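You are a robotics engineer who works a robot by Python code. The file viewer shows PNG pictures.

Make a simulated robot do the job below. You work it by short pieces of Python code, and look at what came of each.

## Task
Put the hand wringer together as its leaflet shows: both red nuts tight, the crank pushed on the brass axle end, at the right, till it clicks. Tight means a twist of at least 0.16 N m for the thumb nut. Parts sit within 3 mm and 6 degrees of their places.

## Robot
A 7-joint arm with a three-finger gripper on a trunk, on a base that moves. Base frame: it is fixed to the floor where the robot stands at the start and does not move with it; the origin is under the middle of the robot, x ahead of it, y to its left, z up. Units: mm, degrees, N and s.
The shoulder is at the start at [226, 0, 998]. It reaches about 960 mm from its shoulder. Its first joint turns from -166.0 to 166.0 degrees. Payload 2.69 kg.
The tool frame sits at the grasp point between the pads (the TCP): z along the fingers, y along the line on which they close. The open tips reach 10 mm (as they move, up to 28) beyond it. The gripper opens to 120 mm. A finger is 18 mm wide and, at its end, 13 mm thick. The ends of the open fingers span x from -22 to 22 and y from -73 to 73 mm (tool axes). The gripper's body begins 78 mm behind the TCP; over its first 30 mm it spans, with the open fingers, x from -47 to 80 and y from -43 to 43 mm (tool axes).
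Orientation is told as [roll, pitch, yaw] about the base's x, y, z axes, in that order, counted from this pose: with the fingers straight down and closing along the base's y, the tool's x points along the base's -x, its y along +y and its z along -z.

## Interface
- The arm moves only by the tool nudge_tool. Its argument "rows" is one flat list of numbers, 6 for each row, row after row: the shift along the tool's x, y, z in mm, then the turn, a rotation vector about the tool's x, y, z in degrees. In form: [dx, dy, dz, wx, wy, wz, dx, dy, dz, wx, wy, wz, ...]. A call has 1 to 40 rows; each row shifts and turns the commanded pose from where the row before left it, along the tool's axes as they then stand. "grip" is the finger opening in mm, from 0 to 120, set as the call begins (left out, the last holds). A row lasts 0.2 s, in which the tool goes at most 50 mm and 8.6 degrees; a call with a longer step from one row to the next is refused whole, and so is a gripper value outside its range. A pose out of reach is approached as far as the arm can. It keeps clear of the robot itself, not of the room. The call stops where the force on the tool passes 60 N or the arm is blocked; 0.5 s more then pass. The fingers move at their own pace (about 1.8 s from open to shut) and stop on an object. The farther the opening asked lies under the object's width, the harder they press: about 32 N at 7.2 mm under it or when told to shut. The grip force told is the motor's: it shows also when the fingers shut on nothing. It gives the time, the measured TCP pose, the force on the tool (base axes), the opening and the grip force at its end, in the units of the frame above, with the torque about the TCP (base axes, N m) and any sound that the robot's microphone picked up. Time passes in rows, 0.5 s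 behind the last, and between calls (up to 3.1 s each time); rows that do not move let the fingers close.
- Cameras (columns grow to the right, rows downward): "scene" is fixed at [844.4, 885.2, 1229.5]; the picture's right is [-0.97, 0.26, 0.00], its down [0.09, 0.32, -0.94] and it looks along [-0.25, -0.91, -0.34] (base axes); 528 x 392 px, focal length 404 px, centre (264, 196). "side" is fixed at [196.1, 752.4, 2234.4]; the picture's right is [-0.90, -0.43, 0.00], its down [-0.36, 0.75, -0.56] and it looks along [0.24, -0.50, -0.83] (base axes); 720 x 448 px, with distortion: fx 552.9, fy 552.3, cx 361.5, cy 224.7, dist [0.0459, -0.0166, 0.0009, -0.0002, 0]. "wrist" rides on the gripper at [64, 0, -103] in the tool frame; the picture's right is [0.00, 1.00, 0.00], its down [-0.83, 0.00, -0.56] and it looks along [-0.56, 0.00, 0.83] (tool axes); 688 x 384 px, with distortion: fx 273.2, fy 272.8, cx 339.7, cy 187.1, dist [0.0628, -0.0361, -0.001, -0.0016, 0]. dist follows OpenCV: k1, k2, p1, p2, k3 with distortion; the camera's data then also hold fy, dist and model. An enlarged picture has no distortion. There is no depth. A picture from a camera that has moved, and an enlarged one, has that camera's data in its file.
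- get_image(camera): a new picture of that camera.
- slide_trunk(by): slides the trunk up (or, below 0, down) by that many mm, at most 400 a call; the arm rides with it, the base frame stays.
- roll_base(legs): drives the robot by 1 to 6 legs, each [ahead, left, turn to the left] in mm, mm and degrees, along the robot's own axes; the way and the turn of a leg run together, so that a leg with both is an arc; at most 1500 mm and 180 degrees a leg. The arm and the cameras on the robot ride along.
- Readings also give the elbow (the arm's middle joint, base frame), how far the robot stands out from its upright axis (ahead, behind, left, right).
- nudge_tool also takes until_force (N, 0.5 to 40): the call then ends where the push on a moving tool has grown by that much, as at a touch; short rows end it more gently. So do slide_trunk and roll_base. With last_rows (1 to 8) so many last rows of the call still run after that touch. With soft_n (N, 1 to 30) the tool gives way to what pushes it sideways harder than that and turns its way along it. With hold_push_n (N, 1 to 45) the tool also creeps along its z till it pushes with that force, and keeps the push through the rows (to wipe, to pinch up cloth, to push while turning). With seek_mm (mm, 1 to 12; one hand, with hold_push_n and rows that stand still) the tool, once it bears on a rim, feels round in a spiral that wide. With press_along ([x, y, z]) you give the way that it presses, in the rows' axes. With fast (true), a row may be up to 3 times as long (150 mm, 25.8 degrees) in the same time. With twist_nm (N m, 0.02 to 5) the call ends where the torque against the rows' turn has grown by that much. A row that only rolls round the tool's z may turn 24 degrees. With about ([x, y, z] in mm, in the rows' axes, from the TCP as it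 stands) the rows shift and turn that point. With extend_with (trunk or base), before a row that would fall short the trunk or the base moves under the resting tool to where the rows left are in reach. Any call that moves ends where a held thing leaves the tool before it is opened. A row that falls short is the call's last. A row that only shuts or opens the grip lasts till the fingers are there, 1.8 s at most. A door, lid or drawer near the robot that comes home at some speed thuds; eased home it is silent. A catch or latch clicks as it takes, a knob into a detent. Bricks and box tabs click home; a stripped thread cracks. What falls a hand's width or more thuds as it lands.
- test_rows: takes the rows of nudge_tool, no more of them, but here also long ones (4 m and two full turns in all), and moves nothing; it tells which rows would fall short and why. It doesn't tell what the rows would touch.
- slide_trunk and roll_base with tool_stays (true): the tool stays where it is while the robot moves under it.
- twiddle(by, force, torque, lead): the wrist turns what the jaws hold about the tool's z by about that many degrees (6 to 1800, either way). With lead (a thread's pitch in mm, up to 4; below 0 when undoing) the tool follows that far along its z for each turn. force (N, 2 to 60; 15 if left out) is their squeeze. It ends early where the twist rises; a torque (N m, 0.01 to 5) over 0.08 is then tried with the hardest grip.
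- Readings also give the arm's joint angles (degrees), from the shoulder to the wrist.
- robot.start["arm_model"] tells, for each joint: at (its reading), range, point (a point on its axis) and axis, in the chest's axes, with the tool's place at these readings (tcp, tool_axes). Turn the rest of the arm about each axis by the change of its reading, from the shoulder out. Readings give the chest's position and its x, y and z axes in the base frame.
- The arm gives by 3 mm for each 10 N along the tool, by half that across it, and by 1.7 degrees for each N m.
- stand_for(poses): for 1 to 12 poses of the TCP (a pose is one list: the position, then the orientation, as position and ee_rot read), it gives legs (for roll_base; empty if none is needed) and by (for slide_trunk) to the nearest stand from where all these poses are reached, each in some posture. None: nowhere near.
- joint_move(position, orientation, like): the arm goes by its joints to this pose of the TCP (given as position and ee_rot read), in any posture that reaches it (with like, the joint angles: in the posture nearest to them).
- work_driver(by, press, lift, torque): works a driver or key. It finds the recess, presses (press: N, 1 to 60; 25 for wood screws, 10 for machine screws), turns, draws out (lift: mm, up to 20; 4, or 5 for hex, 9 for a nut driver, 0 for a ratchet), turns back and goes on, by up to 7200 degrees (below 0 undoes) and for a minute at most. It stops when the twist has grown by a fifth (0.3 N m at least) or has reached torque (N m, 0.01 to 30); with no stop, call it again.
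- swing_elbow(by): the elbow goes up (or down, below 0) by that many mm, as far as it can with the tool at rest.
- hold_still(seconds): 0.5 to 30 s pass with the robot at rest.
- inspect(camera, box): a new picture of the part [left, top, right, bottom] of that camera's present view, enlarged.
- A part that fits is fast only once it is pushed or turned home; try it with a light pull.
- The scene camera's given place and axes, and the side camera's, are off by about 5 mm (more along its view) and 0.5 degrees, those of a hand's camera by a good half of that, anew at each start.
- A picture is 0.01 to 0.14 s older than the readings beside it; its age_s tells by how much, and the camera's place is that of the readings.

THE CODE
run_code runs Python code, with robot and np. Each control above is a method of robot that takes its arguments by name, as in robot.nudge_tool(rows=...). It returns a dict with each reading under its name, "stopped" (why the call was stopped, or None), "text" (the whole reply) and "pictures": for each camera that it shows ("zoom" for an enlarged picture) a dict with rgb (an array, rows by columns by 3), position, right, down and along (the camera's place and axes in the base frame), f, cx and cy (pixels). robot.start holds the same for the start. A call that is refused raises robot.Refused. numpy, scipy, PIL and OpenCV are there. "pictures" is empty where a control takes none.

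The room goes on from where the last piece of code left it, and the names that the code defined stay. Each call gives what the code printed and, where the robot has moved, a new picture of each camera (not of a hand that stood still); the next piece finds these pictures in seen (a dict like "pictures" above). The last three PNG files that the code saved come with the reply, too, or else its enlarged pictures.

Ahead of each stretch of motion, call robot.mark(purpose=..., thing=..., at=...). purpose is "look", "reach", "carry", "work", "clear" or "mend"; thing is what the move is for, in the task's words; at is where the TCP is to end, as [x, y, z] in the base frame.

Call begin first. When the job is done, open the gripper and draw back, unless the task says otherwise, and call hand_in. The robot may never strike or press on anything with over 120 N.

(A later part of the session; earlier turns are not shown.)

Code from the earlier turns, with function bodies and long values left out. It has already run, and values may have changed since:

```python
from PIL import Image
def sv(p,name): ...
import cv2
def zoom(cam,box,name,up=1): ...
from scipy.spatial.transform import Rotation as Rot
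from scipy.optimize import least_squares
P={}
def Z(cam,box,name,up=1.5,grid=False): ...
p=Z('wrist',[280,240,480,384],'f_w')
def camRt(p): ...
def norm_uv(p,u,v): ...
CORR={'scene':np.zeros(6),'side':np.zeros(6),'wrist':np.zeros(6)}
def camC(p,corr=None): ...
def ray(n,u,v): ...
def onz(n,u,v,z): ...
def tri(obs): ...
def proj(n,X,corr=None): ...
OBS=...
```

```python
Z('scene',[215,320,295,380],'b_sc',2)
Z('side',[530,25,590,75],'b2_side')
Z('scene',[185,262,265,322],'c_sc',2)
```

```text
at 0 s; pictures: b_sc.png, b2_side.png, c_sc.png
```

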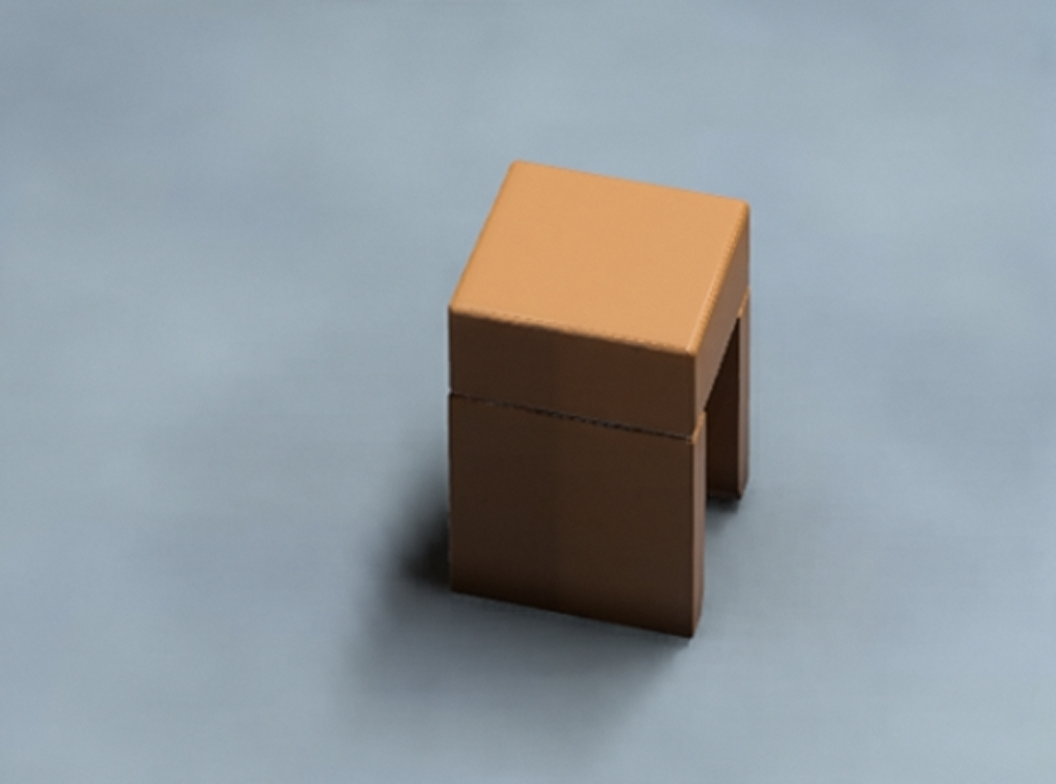

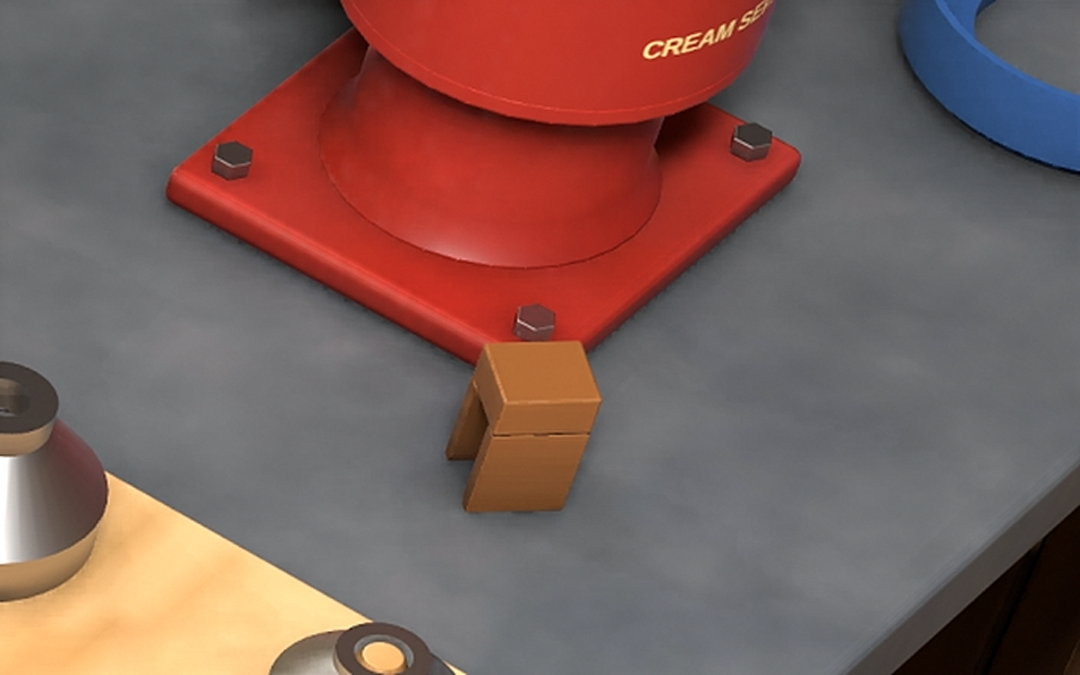

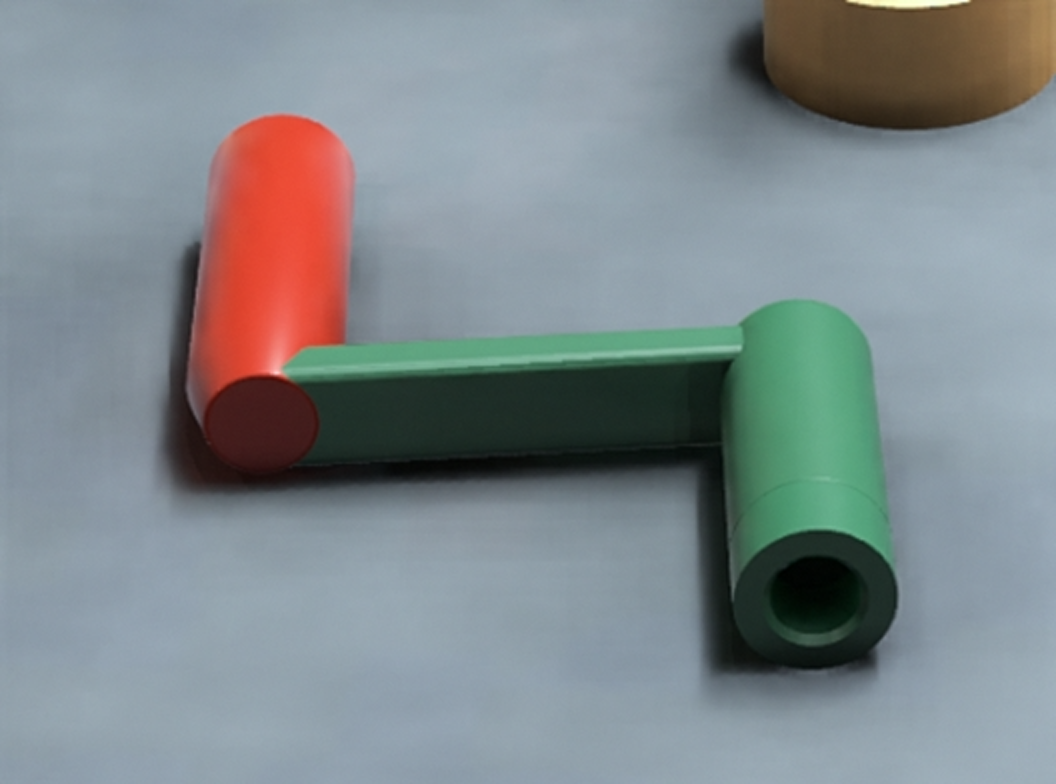

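```python
Z('scene',[235,120,315,180],'r_sc',2)
Z('side',[455,105,535,175],'r_side')
Z('wrist',[590,270,688,350],'c_w',1.5)
```

```text
at 0 s; pictures: r_sc.png, r_side.png, c_w.png
```

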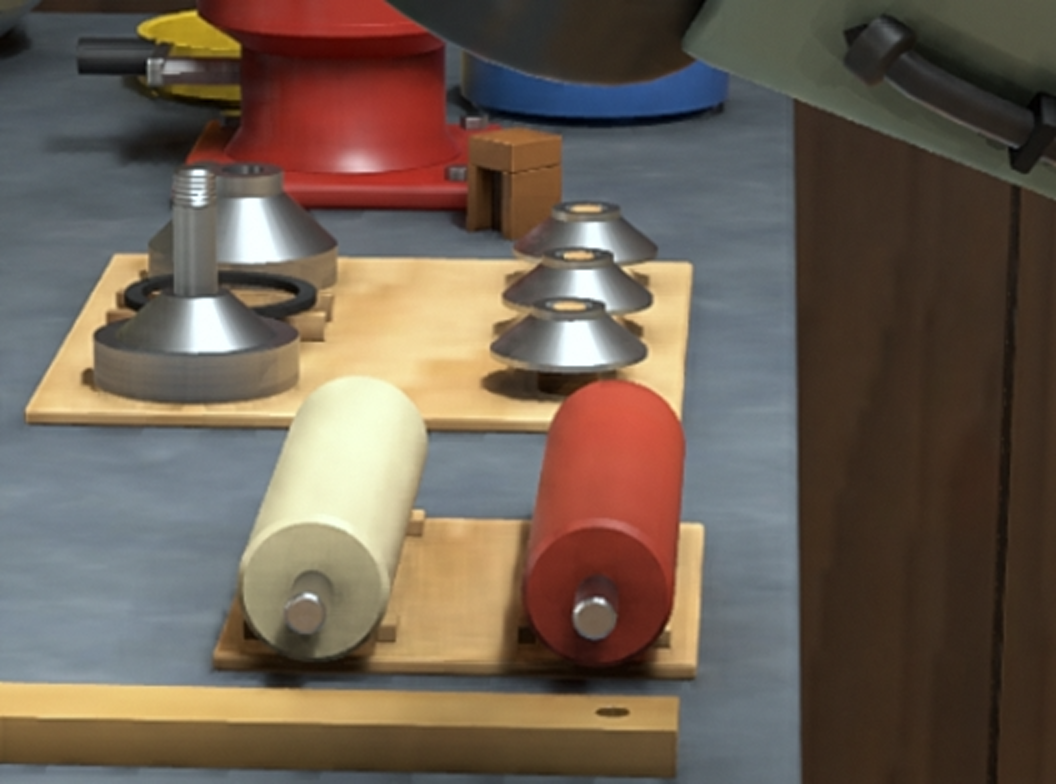

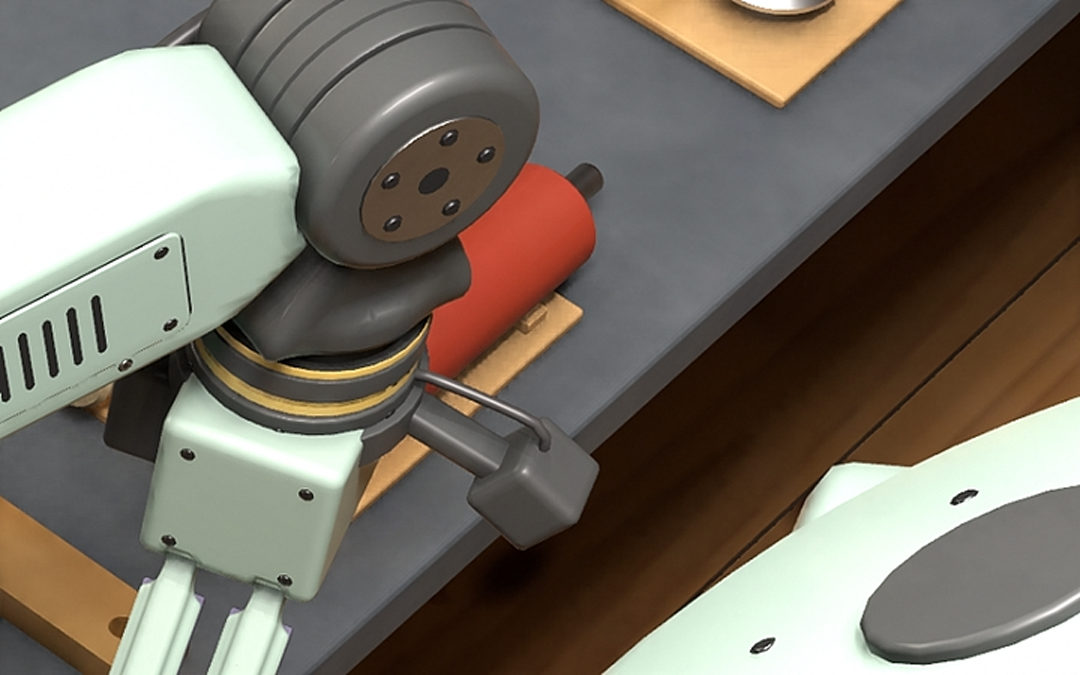

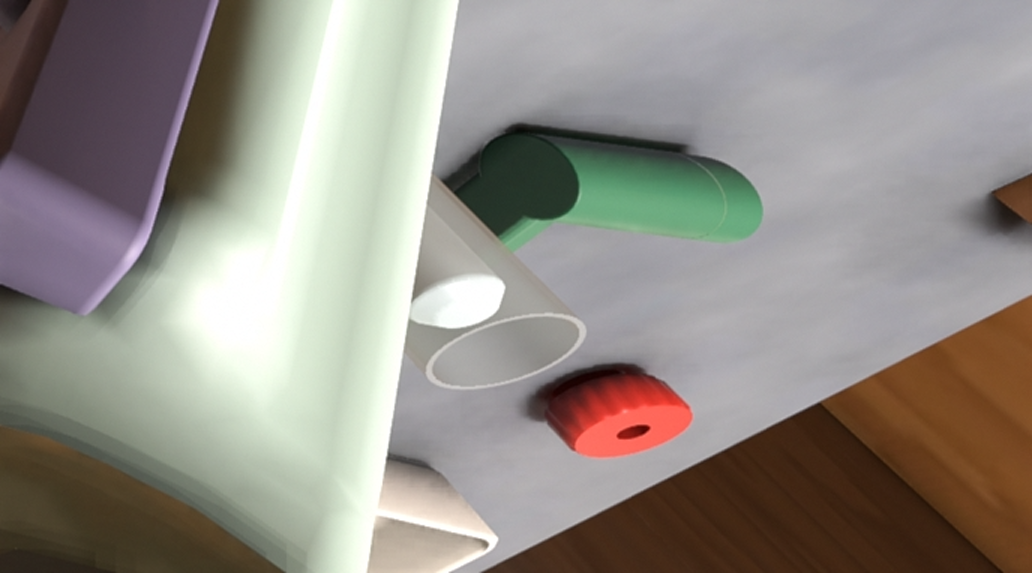

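```python
OBS.update({
'nut2':[('b_side',365,180),('t_sc',547,581),('c_w',633,432)],
'A':[('b_sc',516,161),('b_side',557,437)],
'B':[('b_sc',748,203),('b_side',610,520)],
'C':[('b_sc',696,352),('b_side',525,569)],
'D':[('b_sc',451,308),('b_side',477,488)],
'sb1':[('b2_side',535,315),('r_sc',458,169)],
'sb2':[('b2_side',752,135),('r_sc',474,118)],
'brd':[('r_side',582,311),('r_sc',703,524)],
'redax':[('r_sc',594,618),('r_w',596,268)],
'barnear':[('r_sc',612,712),('r_w',736,275)],
'sock':[('c_sc',816,597),('b_side',803,186)],
'hnear':[('c_sc',261,423),('t_side',677,390)],
'b2a':[('b2_side',503,403),('r_sc',513,146)],
'b2b':[('b2_side',601,400),('r_sc',562,136)],
})
OBS['bFL'][0]=('f_side1',527,555)
EQZ=[('bFL','bBL'),('bFL','bFR'),('sLbase','sRbase'),('nut1','nut2'),('A','B'),('A','C'),('A','D'),('A','b2a'),('A','b2b'),('barfar','barnear'),('sb1','sb2')]
VERT=[('sLtop','sLbase')]
def BA():
    global CORR,PT
    keys=list(OBS); X0=np.array([tri(OBS[k])[0] for k in keys]); cams=['scene','side','wrist']
    def res(x):
        corr={c:x[6*i:6*i+6] for i,c in enumerate(cams)}; X=dict(zip(keys,x[18:].reshape(-1,3))); r=[]
        for k in keys:
            for n,u,v in OBS[k]:
                p=P[n]; d=np.linalg.norm(X[k]-p['position'])
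                sig=max(1.2,0.4*p['f']/d)
                r+=list((proj(n,X[k],corr)-[u,v])/sig)
        for c in cams:
            s=np.array([4,4,7,.4,.4,.4])*(0.55 if c=='wrist' else 1); r+=list(corr[c]/s)
        for a,b in EQZ: r.append((X[a][2]-X[b][2])/0.3)
        for a,b in VERT: r+=list((X[a][:2]-X[b][:2])/0.3)
        return np.array(r)
    x0=np.r_[np.concatenate([CORR[c] for c in cams]),X0.ravel()]
    s=least_squares(res,x0,loss='soft_l1')
    CORR={c:s.x[6*i:6*i+6] for i,c in enumerate(cams)}; PT=dict(zip(keys,s.x[18:].reshape(-1,3)))
    print('cost',s.cost); 
    for c in cams: print(c,np.round(CORR[c],2).tolist())
    for k in keys: print(k,PT[k],tri(OBS[k])[1])
BA()
```

```text
cost 14.641877729671501
scene [1.62, -1.91, -1.63, 0.11, -0.16, -0.07]
side [-1.69, -1.18, 0.22, -0.03, -0.39, -0.22]
wrist [0.02, -0.47, 1.69, -0.02, -0.25, 0.07]
bFL [724.2 -77.2 819.5] [0.5, 0.2, 0.3]
bBL [ 810.9 -107.9  819.5] [0.2, 0.2]
bFR [ 647.7 -294.1  819.5] [0.1, 0.1]
sLtop [ 775.6  -67.9 1024.2] [0.1, 0.1]
sLbase [775.6 -67.8 978.7] [0.2, 0.2]
sRbase [ 682.2 -332.4  978.7] [0.2, 0.2]
cap [648.9 -76.6 814.7] [0.3, 0.8, 0.8]
nut1 [ 495.  -354.4  817.2] [0.2, 0.4, 0.4]
barfar [ 679.9 -526.8  817.2] [0.1, 0.1]
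gold [ 814.4 -323.9  816.2] [0.3, 0.3]
disc [ 824.5 -467.8  821.4] [0.1, 0.1]
knob [ 527.7 -257.6  835. ] [0.5, 0.5]
nut2 [827.5 358.6 817.2] [0.2, 0.2, 0.4]
A [727.  406.8 841.4] [0.2, 0.2]
B [702.4 420.5 841.3] [0.7, 0.7]
C [715.4 442.  841.4] [0.1, 0.1]
D [739.3 428.3 841.4] [0.0, 0.0]
sb1 [  243.4 -1184.4   818.9] [0.1, 0.1]
sb2 [  205.  -1292.    818.9] [0.0, 0.0]
brd [ 317.  -649.6  808.5] [0.1, 0.1]
redax [ 407.8 -477.4  831.1] [0.1, 0.1]
barnear [ 416.3 -433.5  817.2] [0.2, 0.2]
sock [714.5 306.8 814.3] [0.0, 0.0]
hnear [780.1 246.5 814.3] [0.3, 0.3]
b2a [  241.7 -1112.3   841.4] [0.2, 0.2]
b2b [  217.1 -1125.4   841.5] [0.1, 0.1]
at 0 s; pictures: none, as the robot has not moved
```

```python
def setW(L,R_):
    global WO,WA,WR
    WO=np.r_[(L[:2]+R_[:2])/2,0]; d=L-R_; WA=-np.degrees(np.arctan2(d[0],d[1])); WR=Rot.from_euler('z',WA,degrees=True).as_matrix()
setW(PT['sLbase'],PT['sRbase']); print(WO,WA)
def toW(X): return (np.asarray(X,float)-WO)@WR
def frW(X): return np.asarray(X,float)@WR.T+WO
for k in PT: print(k,toW(PT[k]))
def T(name,obs):
    X,e=tri(obs); print(name,'W',toW(X),'B',X,e); return X
T('L post outer front bottom',[('f_side1',509,520),('f_sc1',568,696)])
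T('L post outer back bottom',[('f_side1',385,416),('f_sc1',349,690)])
T('L post inner front bottom',[('f_side1',551,487),('f_sc1',582,667),('f_w',745,266)])
T('L post outer front seam',[('f_side1',492,373),('f_sc1',553,407)])
T('L slot bottom outer front',[('f_side1',441,333),('f_sc1',464,405)])
T('L top inner front',[('f_side1',505,187),('f_sc1',549,91)])
T('L top inner back',[('f_side1',373,82),('f_sc1',318,86)])
T('R top inner back',[('f_side2',384,181),('f_sc2',246,172)])
T('R top inner front',[('f_side2',516,283),('f_sc2',440,177)])
T('R shoulder back top',[('f_side2',384,244),('f_sc2',248,260)])
T('R shoulder back low',[('f_side2',372,272),('f_sc2',247,297)])
T('R shoulder front top',[('f_side2',515,340),('f_sc2',441,264)])
T('R shoulder front low',[('f_side2',503,372),('f_sc2',438,301)])
T('R slot back low',[('f_side2',421,309),('f_sc2',324,298)])
T('R slot front low',[('f_side2',452,333),('f_sc2',366,299)])
T('R slot bottom front',[('f_side2',452,420),('f_sc2',371,438)])
T('R seam front',[('f_side2',503,460),('f_sc2',445,440)])
T('R post inner back bottom',[('f_side2',380,520),('f_side1',813,87)])
T('rail front L end top',[('f_side1',638,478),('f_sc1',667,627)])
T('rail back R end',[('f_side2',297,515),('f_side1',731,78)])
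print('tray')
T('t1',[('t_side',538,68),('t_sc',279,196)])
T('t2',[('t_side',675,195),('t_sc',523,205)])
T('t3',[('t_side',326,481),('t_sc',359,535)])
T('t4',[('t_side',191,340),('t_sc',49,518)])
T('blk foot',[('b_sc',692,637),('b_side',550,615)])
T('blk foot2',[('b_sc',742,499),('b_side',632,566)])
T('blk seam',[('b_sc',693,438),('b_side',531,583)])
```

```text
[ 728.9 -200.1    0. ] -19.426502828902578
bFL [-45.3 114.3 819.5]
bBL [ 46.7 114.2 819.5]
bFR [ -45.3 -115.7  819.5]
sLtop [   0.   140.2 1024.2]
sLbase [ -0.  140.3 978.7]
sRbase [  -0.  -140.3  978.7]
cap [-116.5   89.8  814.7]
nut1 [-169.2 -223.3  817.2]
barfar [  62.4 -324.4  817.2]
gold [121.8 -88.3 816.2]
disc [ 179.2 -220.7  821.4]
knob [-170.7 -121.2  835. ]
nut2 [-92.9 559.7 817.2]
A [-203.7  571.7  841.4]
B [-231.4  576.5  841.3]
C [-226.3  601.   841.4]
D [-199.2  596.   841.4]
sb1 [ -130.5 -1089.8   818.9]
sb2 [ -130.9 -1204.    818.9]
brd [-238.9 -560.9  808.5]
redax [-210.6 -368.3  831.1]
barnear [-217.1 -324.1  817.2]
sock [-182.2  473.2  814.3]
hnear [-100.3  438.2  814.3]
b2a [ -156.1 -1022.3   841.4]
b2b [ -174.9 -1042.9   841.5]
L post outer front bottom W [-28.9 107.3 815.7] B [737.3 -89.3 815.7] [0.3, 0.3]
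L post outer back bottom W [ 30.4 107.4 815.8] B [ 793.3 -108.9  815.8] [0.5, 0.5]
L post inner front bottom W [-29.4  89.4 816.6] B [ 730.9 -106.1  816.6] [0.3, 0.2, 0.2]
L post outer front seam W [-29.4 108.  897.1] B [737.1 -88.5 897.1] [0.2, 0.2]
L slot bottom outer front W [ -6.3 108.5 897.2] B [759.  -95.7 897.2] [0.0, 0.0]
L top inner front W [-29.4  95.  978. ] B [ 732.8 -100.8  978. ] [0.5, 0.5]
L top inner back W [ 29.8  95.2 978. ] B [ 788.7 -120.3  978. ] [0.1, 0.1]
R top inner back W [ 29.9 -96.7 978.1] B [ 724.9 -301.3  978.1] [0.5, 0.5]
R top inner front W [-29.6 -95.6 977.6] B [ 669.2 -280.4  977.6] [0.1, 0.1]
R shoulder back top W [ 29.7 -95.2 951. ] B [ 725.3 -299.8  951. ] [0.4, 0.4]
R shoulder back low W [ 29.9 -90.1 941. ] B [ 727.1 -295.   941. ] [0.1, 0.1]
R shoulder front top W [-29.1 -95.6 950.8] B [ 669.7 -280.6  950.8] [0.2, 0.2]
R shoulder front low W [-29.1 -89.8 940.6] B [ 671.6 -275.1  940.6] [0.5, 0.5]
R slot back low W [  6.6 -89.5 941.5] B [ 705.3 -286.7  941.5] [0.6, 0.6]
R slot front low W [ -6.8 -89.7 941.1] B [ 692.7 -282.4  941.1] [0.0, 0.0]
R slot bottom front W [ -6.1 -90.2 897.4] B [ 693.2 -283.1  897.4] [0.1, 0.1]
R seam front W [-29.3 -90.  897.1] B [ 671.3 -275.2  897.1] [0.3, 0.3]
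R post inner back bottom W [-817.3  721.5 2234.9] B [ 198.1  752.1 2234.9] [0.0, 0.0]
rail front L end top W [-48.6  68.2 819.9] B [ 705.7 -119.6  819.9] [0.1, 0.1]
rail back R end W [-817.3  721.5 2234.9] B [ 198.1  752.1 2234.9] [0.0, 0.0]
tray
t1 W [ 41.6 389.8 827.7] B [897.8 153.7 827.7] [0.2, 0.2]
t2 W [-40.5 388.  826.5] B [819.8 179.3 826.5] [0.0, 0.0]
t3 W [-41.7 554.9 825. ] B [874.2 337.1 825. ] [0.0, 0.0]
t4 W [ 42.  555.6 826.2] B [953.3 309.9 826.2] [0.5, 0.5]
blk foot W [-225.7  601.1  803.1] B [716.  441.8 803.1] [0.2, 0.2]
blk foot2 W [-229.8  576.4  800.4] B [703.9 419.9 800.4] [0.3, 0.3]
blk seam W [-225.9  601.3  830.2] B [715.8 442.1 830.2] [0.0, 0.0]
at 0 s; pictures: none, as the robot has not moved
```

```python
def gam(im,g): return (255*(im/255.)**g).astype(np.uint8)
a=gam(P['b_side']['rgb'][420:640,450:670],0.5); b=gam(P['r_sc']['rgb'][110:260,440:590],0.5); c=gam(P['b2_side']['rgb'][320:540,420:640],0.5)
Image.fromarray(np.hstack([cv2.resize(x,(500,500),interpolation=cv2.INTER_CUBIC) for x in (a,b,c)])).save('a.png')
def rotz(box,name,ang=-33):
    p=robot.inspect(camera='side',box=box)['pictures']['zoom']; im=cv2.resize(p['rgb'],None,fx=1.8,fy=1.8,interpolation=cv2.INTER_CUBIC)
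    h,w=im.shape[:2]; M=cv2.getRotationMatrix2D((w/2,h/2),ang,1); Image.fromarray(cv2.warpAffine(im,M,(w,h))).save(name)
rotz([132,224,180,264],'b.png')
rotz([158,240,206,284],'c.png')
```

```text
at 0 s; pictures: a.png, b.png, c.png
```

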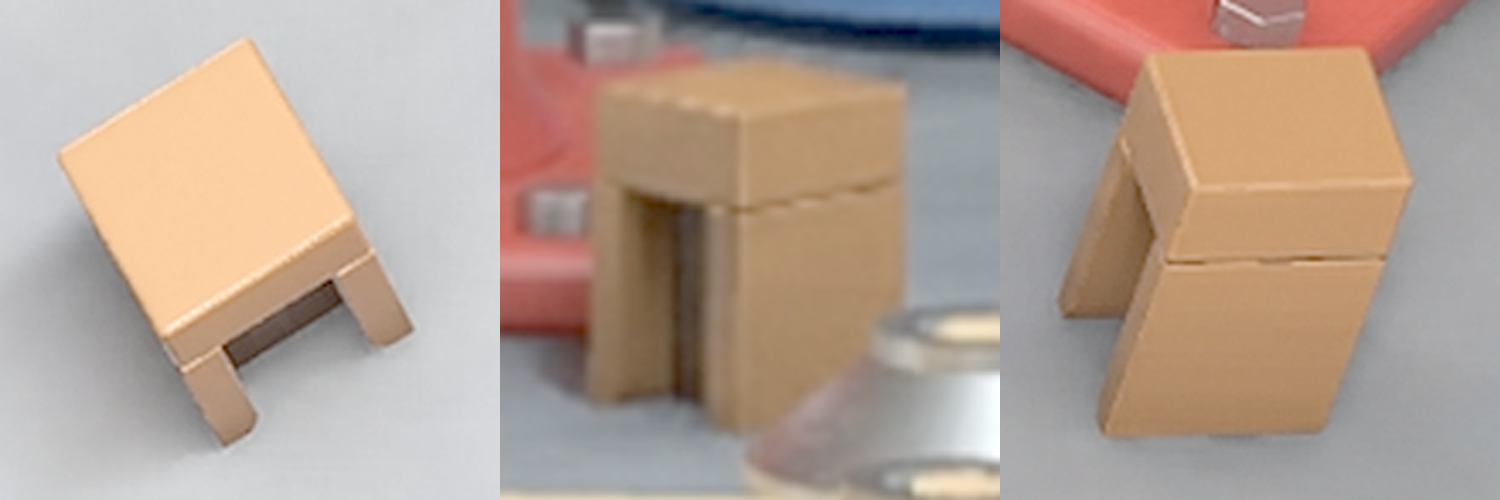

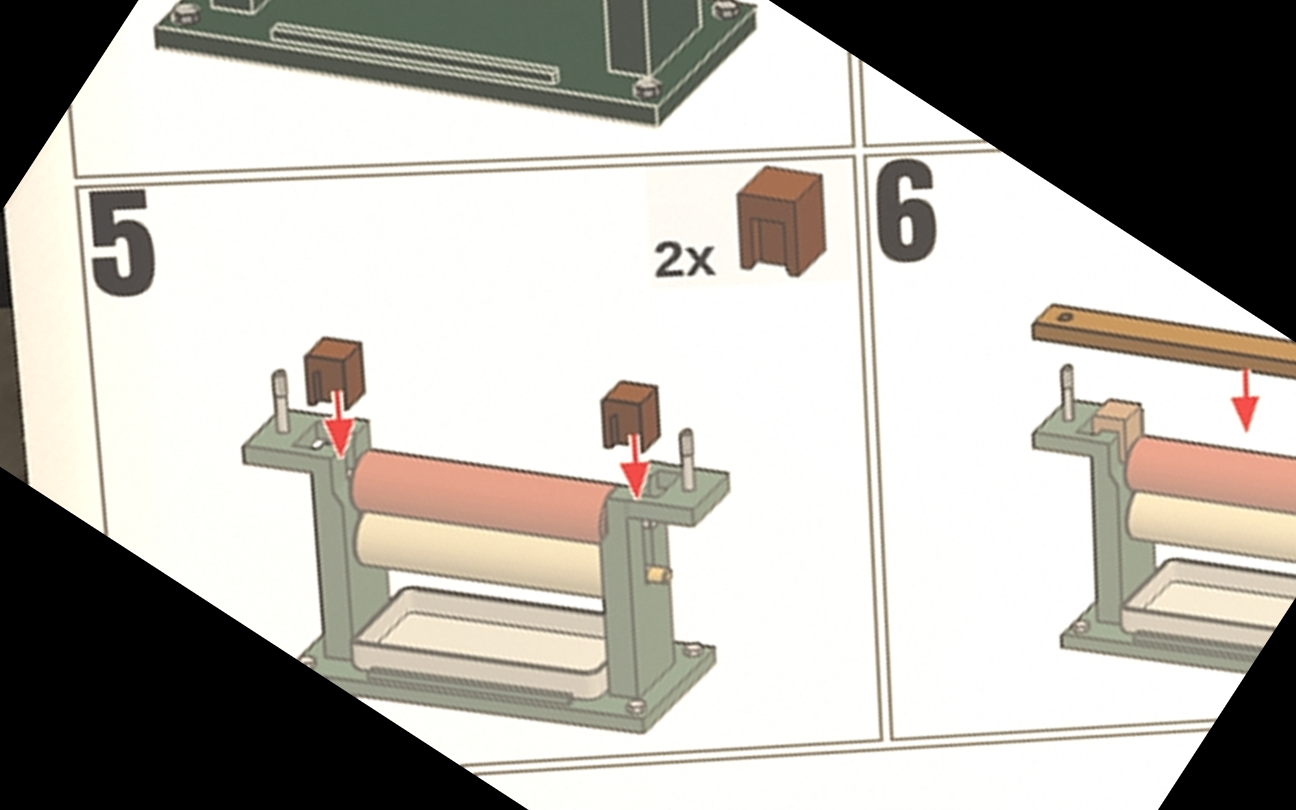

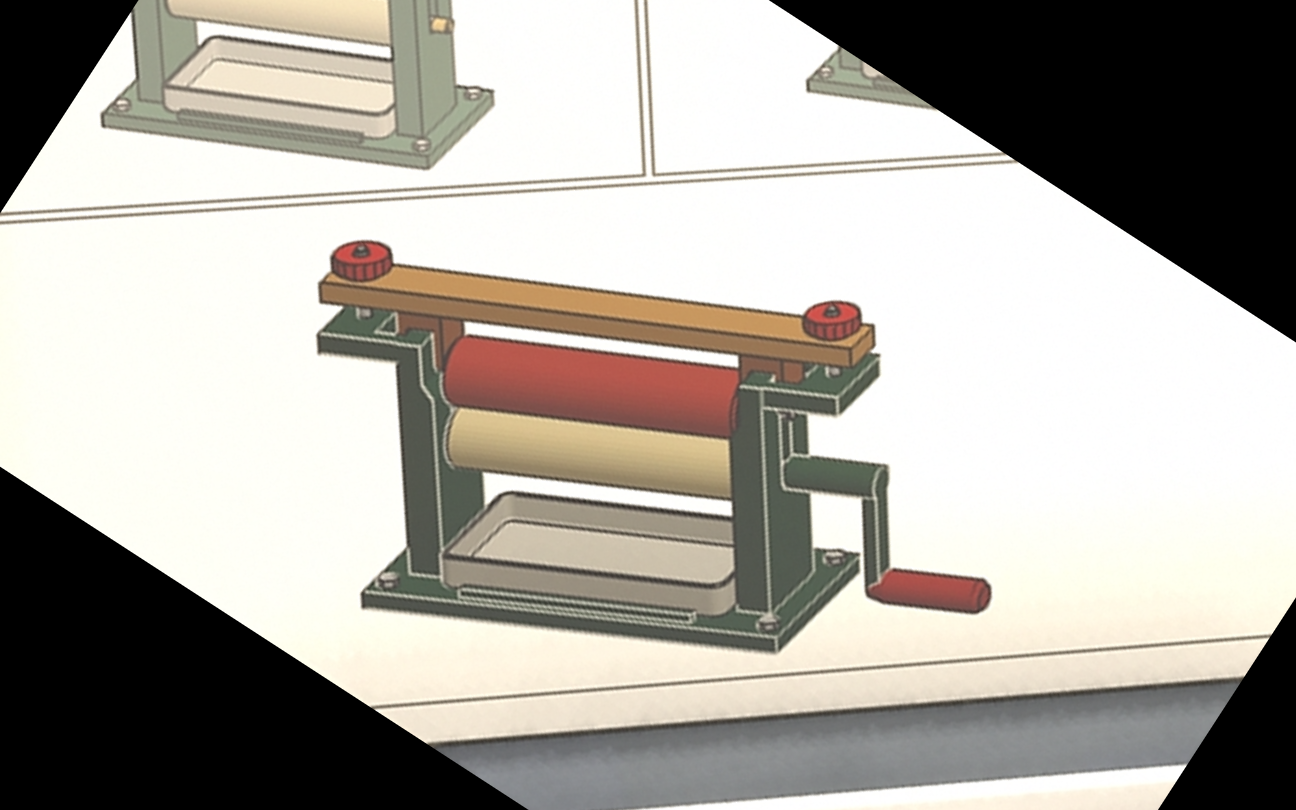

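```python
for c in ('scene','side','wrist'):
    P[c+'0']=dict(robot.start['pictures'][c]); P[c+'0']['cam']=c
TZ=803.5
print('edge',[toW(onz('side0',u,v,TZ)) for u,v in [(231,391),(400,232),(652,12)]])
print('leaflet',[toW(onz('side0',u,v,TZ)) for u,v in [(160,299),(276,212)]], [toW(onz('side0',u,v,TZ)) for u,v in [(403,114),(476,58)]])
print('robot',toW([0,0,0]))
p=Z('side',[430,85,530,205],'h_side',2)
im=p['rgb'].copy()
tcp=np.array([358.1,-276.9,1000.]); Rt=np.diag([-1.,1,-1])
def dot(im,n,X,col=(255,0,0),lab=None):
    u,v=proj(n,np.array(X,float)); cv2.circle(im,(int(round(u)),int(round(v))),3,col,-1)
    if lab: cv2.putText(im,lab,(int(u)+5,int(v)),0,0.5,col,1)
for q in [(0,0,0),(64,0,-103),(0,73,10),(22,73,10),(-22,73,10),(80,0,-78),(-47,43,-78),(-47,0,-78),(80,0,-108),(0,0,-235),(0,0,-165)]:
    dot(im,'h_side',tcp+Rt@np.array(q),lab=str(q))
Image.fromarray(im).save('a.png')
Z('scene',[280,20,380,120],'h_sc',2)
```

```text
edge [array([-271.8,  636.9,  803.5]), array([-255. ,  -31.4,  803.5]), array([ -267.2, -1564.8,   803.5])]
leaflet [array([ 79.5, 614.2, 803.5]), array([ 75.4, 187. , 803.5])] [array([  77.3, -414.9,  803.5]), array([  76.7, -837.3,  803.5])]
robot [-754.   -53.7    0. ]
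at 0 s; pictures: h_side.png, a.png, h_sc.png
```

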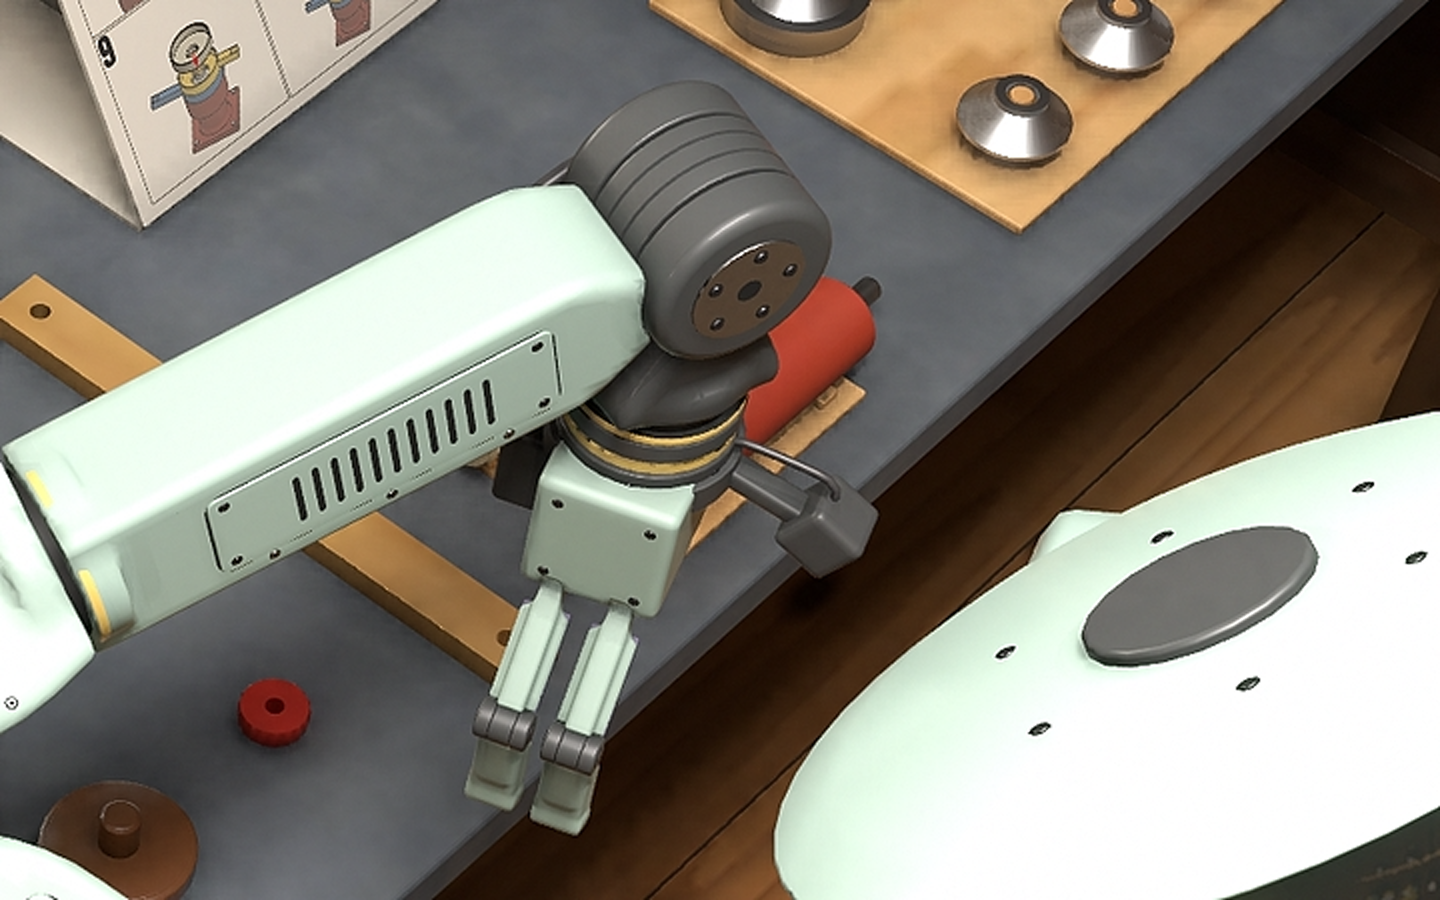

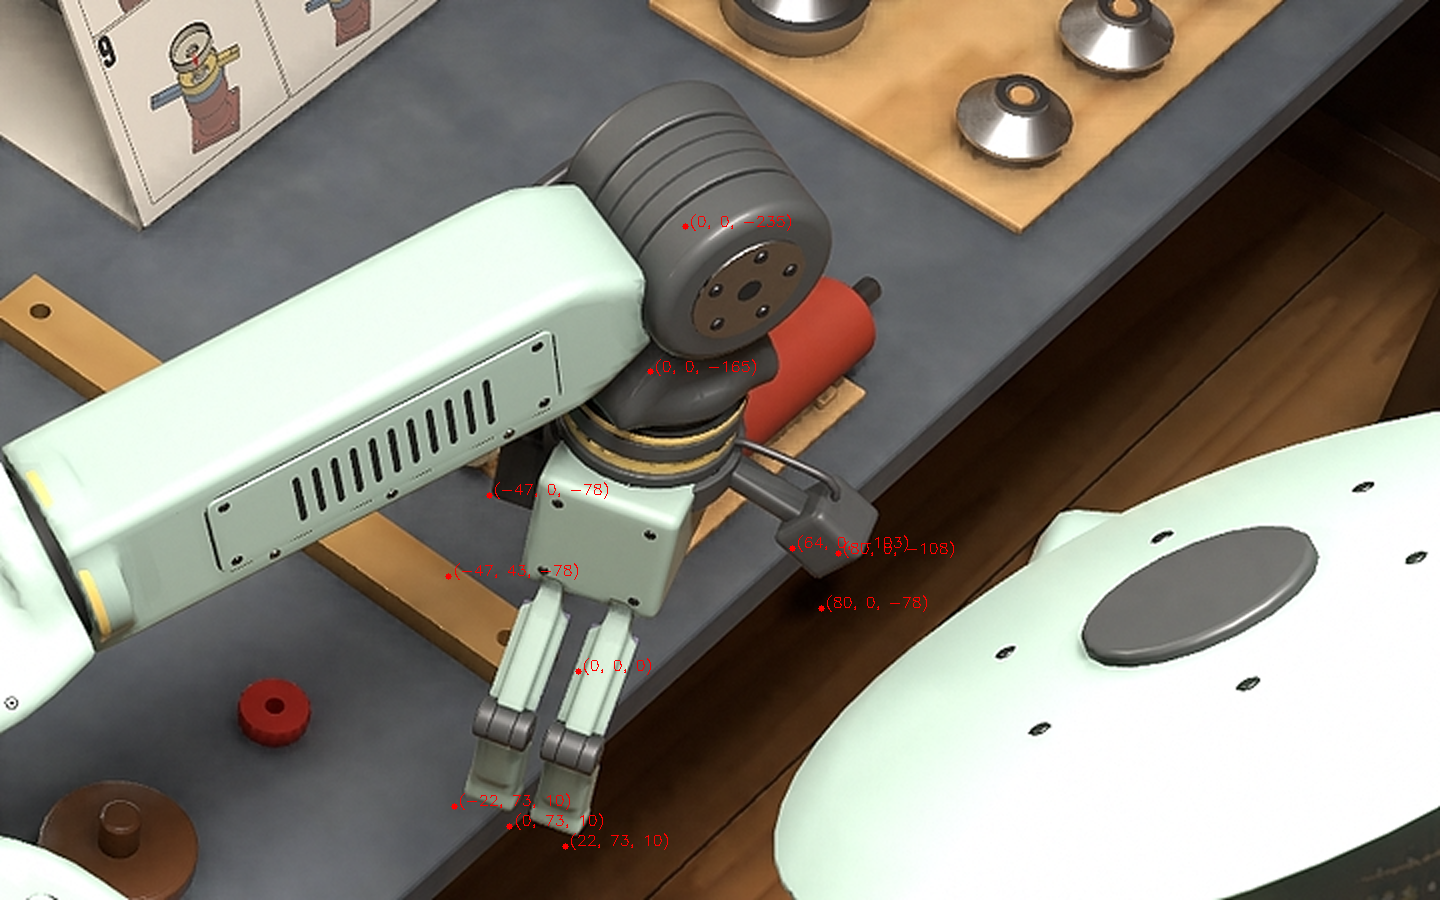

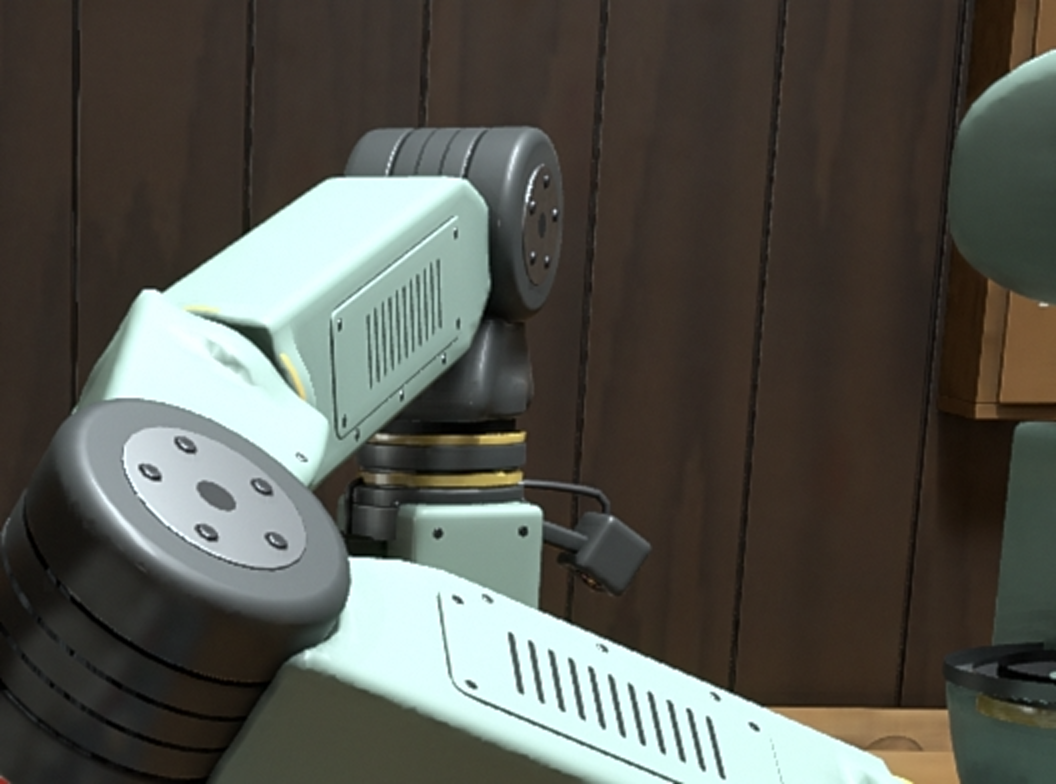

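```python
print('cam corner',tri([('h_sc',650,550),('h_side',858,560)])[0]-tcp, tri([('h_sc',612,596),('h_side',818,578)])[0]-tcp)
R0=np.diag([-1.,1,-1])
def eul2R(e): return Rot.from_euler('xyz',e,degrees=True).as_matrix()@R0
def R2eul(R): return Rot.from_matrix(R@R0.T).as_euler('xyz',degrees=True)
def RW(yaw,tilt=None):
    R=Rot.from_euler('z',yaw,degrees=True).as_matrix()@R0
    if tilt is not None: R=Rot.from_rotvec(np.radians(tilt)).as_matrix()@R
    return WR@R
S=dict(robot.start)
def cur(): return np.array(S['position'],float),eul2R(S['ee_rot'])
def upd(r,show=True):
    global S
    S=r
    if show:
        p,R=cur(); e=R2eul(WR.T@R)
        print('t',r['t'],'W',toW(p),'rotW',e,'F_W',np.array(r['force'])@WR,'M_W',np.round(np.array(r['wrist_torque'])@WR,2).tolist(),'gap',r['finger_gap'],r['finger_force'],'stopped:',r['stopped'])
        print('   q',r['joint angles'],'elbowW',toW(r['elbow']))
        known=('t:','position','ee_rot','force:','wrist_torque','finger_','joint angles','elbow','trunk travel','robot x','stands out','chest')
        for l in r['text'].split('\n'):
            if not l.startswith(known): print('   >',l)
    return r
from scipy.spatial.transform import Slerp
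from scipy.ndimage import gaussian_filter1d
def path_rows(wps,start=None,v=44,w=8.0,blend=35,acc=14,vend=6):
    """wps: list of (pos base, R or None). Rounded corners, eased ends."""
    p0,Ra=start or cur(); ps=[p0]; Rs=[Ra]
    for p,R in wps: ps.append(np.array(p,float)); Rs.append(Rs[-1] if R is None else R)
    rv=[Rot.from_matrix(Rs[i].T@Rs[i+1]).magnitude()*57.2958 for i in range(len(ps)-1)]
    L=[max(np.linalg.norm(ps[i+1]-ps[i]),rv[i]*v/w,1e-3) for i in range(len(ps)-1)]
    cs=np.r_[0,np.cumsum(L)]; sl=Slerp(cs,Rot.from_matrix(Rs)); ps=np.array(ps)
    def lin(s): return np.array([np.interp(s,cs,ps[:,k]) for k in range(3)])
    def pos(s):
        for i in range(1,len(cs)-1):
            b=min(blend,L[i-1]/2,L[i]/2)
            if abs(s-cs[i])<b:
                t=(s-cs[i]+b)/(2*b); return (1-t)**2*lin(cs[i]-b)+2*t*(1-t)*ps[i]+t*t*lin(cs[i]+b)
        return lin(s)
    tot=cs[-1]; n=1
    while True:
        st=np.array([min(v,acc*(i+1),vend+acc*(n-1-i)) for i in range(n)],float)
        if st.sum()>=tot: break
        n+=1
    ss=np.minimum(np.cumsum(st*tot/st.sum()),tot); rows=[]; p,R=p0,Ra
    for s in ss:
        q=pos(s); Q=sl(s).as_matrix()
        rows.append(np.r_[R.T@(q-p),np.degrees(Rot.from_matrix(R.T@Q).as_rotvec())]); p,R=q,Q
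    return np.array(rows)
def flat(rows): return [round(float(x),3) for x in np.ravel(rows)]
def go(wps,grip=None,pk={},still=0,**kw):
    rows=path_rows(wps,**pk)
    if still: rows=np.vstack([rows,np.zeros((still,6))])
    assert len(rows)<=40,len(rows)
    if grip is not None: kw['grip']=grip
    return upd(robot.nudge_tool(rows=flat(rows),**kw))
def test(wps,**pk):
    rows=path_rows(wps,**pk); print(len(rows),robot.test_rows(rows=flat(rows))['text'])
def mark(purpose,thing,atW): robot.mark(purpose=purpose,thing=thing,at=[round(float(x),1) for x in frW(atW)])
wps=[(frW([-200,250,1000]),RW(70)),(frW([0,494,940]),RW(90))]
test(wps)
def pose(pW,R): return [round(float(x),1) for x in np.r_[frW(pW),R2eul(R)]]
print(robot.stand_for(poses=[pose([0,494,833],RW(90)),pose([0,22,845],RW(90)),pose([0,22,1040],RW(90)),pose([-130,-480,845],RW(90)),pose([-215,586,850],RW(100)),pose([0,101,1040],RW(90))])['text'])
```

```text
cam corner [-88.   11.  120.3] [-75.6   8.  102.5]
21 would fall short: row 20, 21 (row 20: the arm is stretched; short by 12.0 mm and 1.0 degrees; no clear posture reaches the last pose from here; it does with the base 100.0 mm ahead and 0.0 to the left; it does with the tool turned by [-10.0, -28.0, 0.0] degrees about the base axes; with extend_with the robot looks for a place from which the rows are in reach)
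legs: [[225.0, -75.0, 0.0]]
by: 0.0
at 0 s; pictures: scene, wrist, side
```

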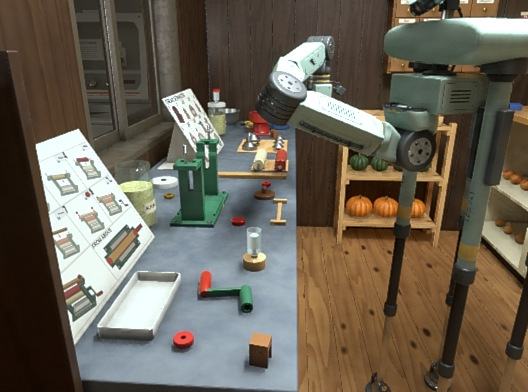

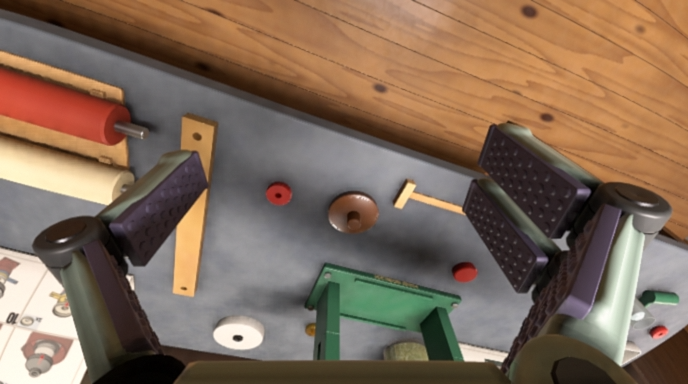

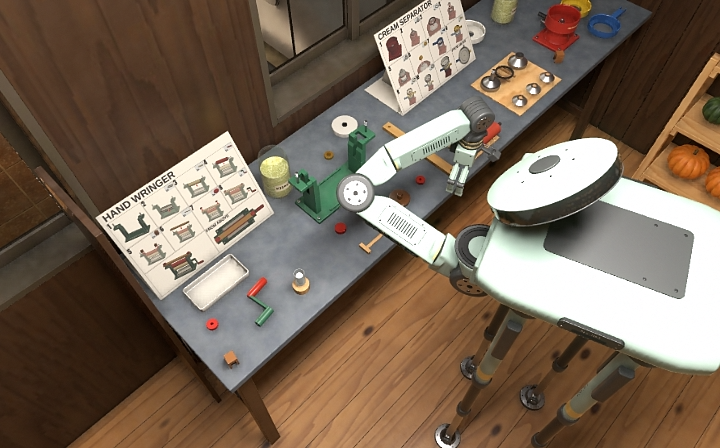

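```python
AM=robot.start['arm_model']; QA=np.array(AM['at']); QR=np.array(AM['range']); AP=np.array(AM['point']); AX=np.array(AM['axis']); AX/=np.linalg.norm(AX,axis=1)[:,None]
def fk(q):
    R=np.eye(3); t=np.zeros(3); pts=[]
    for i in range(7):
        pts.append(R@AP[i]+t)
        Ri=Rot.from_rotvec(AX[i]*np.radians(q[i]-QA[i])).as_matrix(); t=t+R@(AP[i]-Ri@AP[i]); R=R@Ri
    return R@np.array(AM['tcp'])+t, R@np.array(AM['tool_axes']).T, pts
def chest(bx,by,h,z=997.4):
    Rc=Rot.from_euler('z',h,degrees=True).as_matrix(); return Rc, np.array([bx,by,z])+Rc@[127.3,0,0]
def ik(p,R,ch,q0,wq=0.02,margin=3):
    Rc,tc=ch; pl=Rc.T@(p-tc); Rl=Rc.T@R
    def res(q):
        a,B,_=fk(q); return np.r_[a-pl,np.degrees(Rot.from_matrix(B.T@Rl).as_rotvec())*3,wq*(q-q0)]
    lo,hi=QR[:,0]+margin,QR[:,1]-margin
    s=least_squares(res,np.clip(q0,lo+.01,hi-.01),bounds=(lo,hi)); a,B,pts=fk(s.x)
    return s.x,np.linalg.norm(s.fun[:6]),toW(Rc@pts[3]+tc)
def simpath(wl,ch,q0,n=6):
    q=np.array(q0,float); a,B,_=fk(q); p=ch[0]@a+ch[1]; R=ch[0]@B
    for name,pW,Rn in wl:
        pn=frW(pW); sl=Slerp([0,1],Rot.from_matrix([R,Rn])); em=0; zmin=1e9
        for t in np.linspace(0,1,n+1)[1:]:
            q,e,el=ik(p+(pn-p)*t,sl(t).as_matrix(),ch,q); em=max(em,e); zmin=min(zmin,el[2])
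        print(name,q,'err %.1f'%em,'elbow',el,'minz %.0f'%zmin); p,R=pn,Rn
    return q
wl=[('via',[-200,250,1000],RW(70)),('hover',[0,494,940],RW(90)),('tray',[0,494,833],RW(90)),('up',[-60,380,1020],RW(90)),('over',[0,22,1060],RW(90)),('set',[0,22,845],RW(90)),('up',[0,22,1020],RW(90)),('cream',[-130,-480,950],RW(90)),('cream',[-130,-480,845],RW(90)),('over',[0,0,1060],RW(90)),('blk',[-215,586,900],RW(100)),('blk',[0,101,1060],RW(90))]
for b in [(110,-10,0),(140,-30,0)]:
    print(b,toW([b[0],b[1],0])); simpath(wl,chest(*b),S['joint angles'])
for nm,pW,R in wl: print(nm,robot.stand_for(poses=[pose(pW,R)])['text'].replace('\n',' '))
```

```text
(110, -10, 0) [-646.9  -26.6    0. ]
via [-85.3 100.3  52.7 126.2  57.6 112.   78.5] err 0.0 elbow [-494.3  395.  1082.9] minz 1078
hover [-59.3 100.5  76.6  64.9  85.9 106.4 102. ] err 0.0 elbow [-329.8  388.  1071. ] minz 1071
tray [-62.1  92.   81.6  71.8  90.7  98.6  99.6] err 0.0 elbow [-345.1  399.6 1014.9] minz 1015
up [-69.1 106.2  67.2  89.5  72.7 112.   82.4] err 0.0 elbow [-391.5  390.1 1110.7] minz 1029
over [-35.9 121.   69.3  97.9  55.5 103.2  37.5] err 0.0 elbow [-233.5  278.8 1193.5] minz 1121
set [-36.6 107.2  87.8 116.   73.5  84.4  30.5] err 0.0 elbow [-211.6  314.4 1105.2] minz 1105
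up [-36.7 118.2  71.6 102.8  58.1  99.6  35.9] err 0.0 elbow [-230.6  289.5 1177. ] minz 1118
cream [ 44.3 115.   96.4  67.5  64.5  93.9  -1.9] err 0.0 elbow [-149.8 -121.  1145.8] minz 1146
cream [ 42.7 108.1 101.1  74.7  69.6  84.5  -5.3] err 0.0 elbow [-129.9 -119.  1102.4] minz 1102
over [-30.4 116.   65.9  97.6  59.5 107.8  31.7] err 0.0 elbow [-203.2  270.8 1168. ] minz 1133
blk [-87.8  92.9  72.6  80.4  90.  107.7 106.4] err 0.0 elbow [-506.7  401.9 1026.1] minz 1026
blk [-44.1 116.8  66.5  97.5  58.9 107.1  45.6] err 0.0 elbow [-263.   316.6 1172.1] minz 1036
(140, -30, 0) [-611.9  -35.5    0. ]
via [-92.4 100.   50.8 129.   55.4 112.   82.3] err 0.0 elbow [-502.4  375.9 1081.9] minz 1077
hover [-65.1 100.5  76.3  70.4  84.5 106.3 102. ] err 0.0 elbow [-329.7  387.8 1070.9] minz 1071
tray [-67.7  92.   81.8  77.   89.9  98.5 100. ] err 0.0 elbow [-344.6  397.5 1015.1] minz 1015
up [-74.9 105.9  65.9  93.7  71.2 112.   83.5] err 0.0 elbow [-391.2  383.9 1109.9] minz 1030
over [-41.6 121.   65.2 104.4  52.9 102.7  35.4] err 0.0 elbow [-223.8  288.  1195.4] minz 1122
set [-41.4 107.8  86.1 122.8  72.9  83.6  28.4] err 0.0 elbow [-200.4  321.7 1109.9] minz 1110
up [-42.2 118.2  67.9 109.3  55.8  99.1  33.9] err 0.0 elbow [-220.7  298.2 1179. ] minz 1122
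cream [ 42.6 116.1  94.6  74.9  63.6  92.6  -7.7] err 0.0 elbow [-113.2 -120.1 1153.3] minz 1153
cream [ 41.6 109.2 100.1  81.7  69.4  83.4 -11. ] err 0.0 elbow [ -94.  -121.3 1109.7] minz 1110
over [-33.6 112.8  60.4 104.1  58.7 110.3  27. ] err 0.0 elbow [-177.4  281.3 1153. ] minz 1139
blk [-91.9  92.9  72.6  81.4  89.7 107.6 109.4] err 0.0 elbow [-496.6  386.9 1026.1] minz 1026
blk [-51.3 118.9  64.5 103.6  54.7 104.6  45.7] err 0.0 elbow [-265.8  320.1 1184.8] minz 1036
via legs: [] by: 0.0
hover legs: [[150.0, 75.0, 0.0]] by: 0.0
tray legs: [[150.0, 75.0, 0.0]] by: 0.0
up legs: [[75.0, 75.0, 0.0]] by: 0.0
over legs: [[75.0, 0.0, 0.0]] by: 0.0
set legs: [] by: 0.0
up legs: [[75.0, 0.0, 0.0]] by: 0.0
cream legs: [[0.0, -150.0, 0.0]] by: 0.0
cream legs: [[75.0, -75.0, 0.0]] by: 0.0
over legs: [[75.0, 0.0, 0.0]] by: 0.0
blk legs: [[75.0, 75.0, 0.0]] by: 0.0
blk legs: [[75.0, 0.0, 0.0]] by: 0.0
at 0 s; pictures: scene, wrist, side
```

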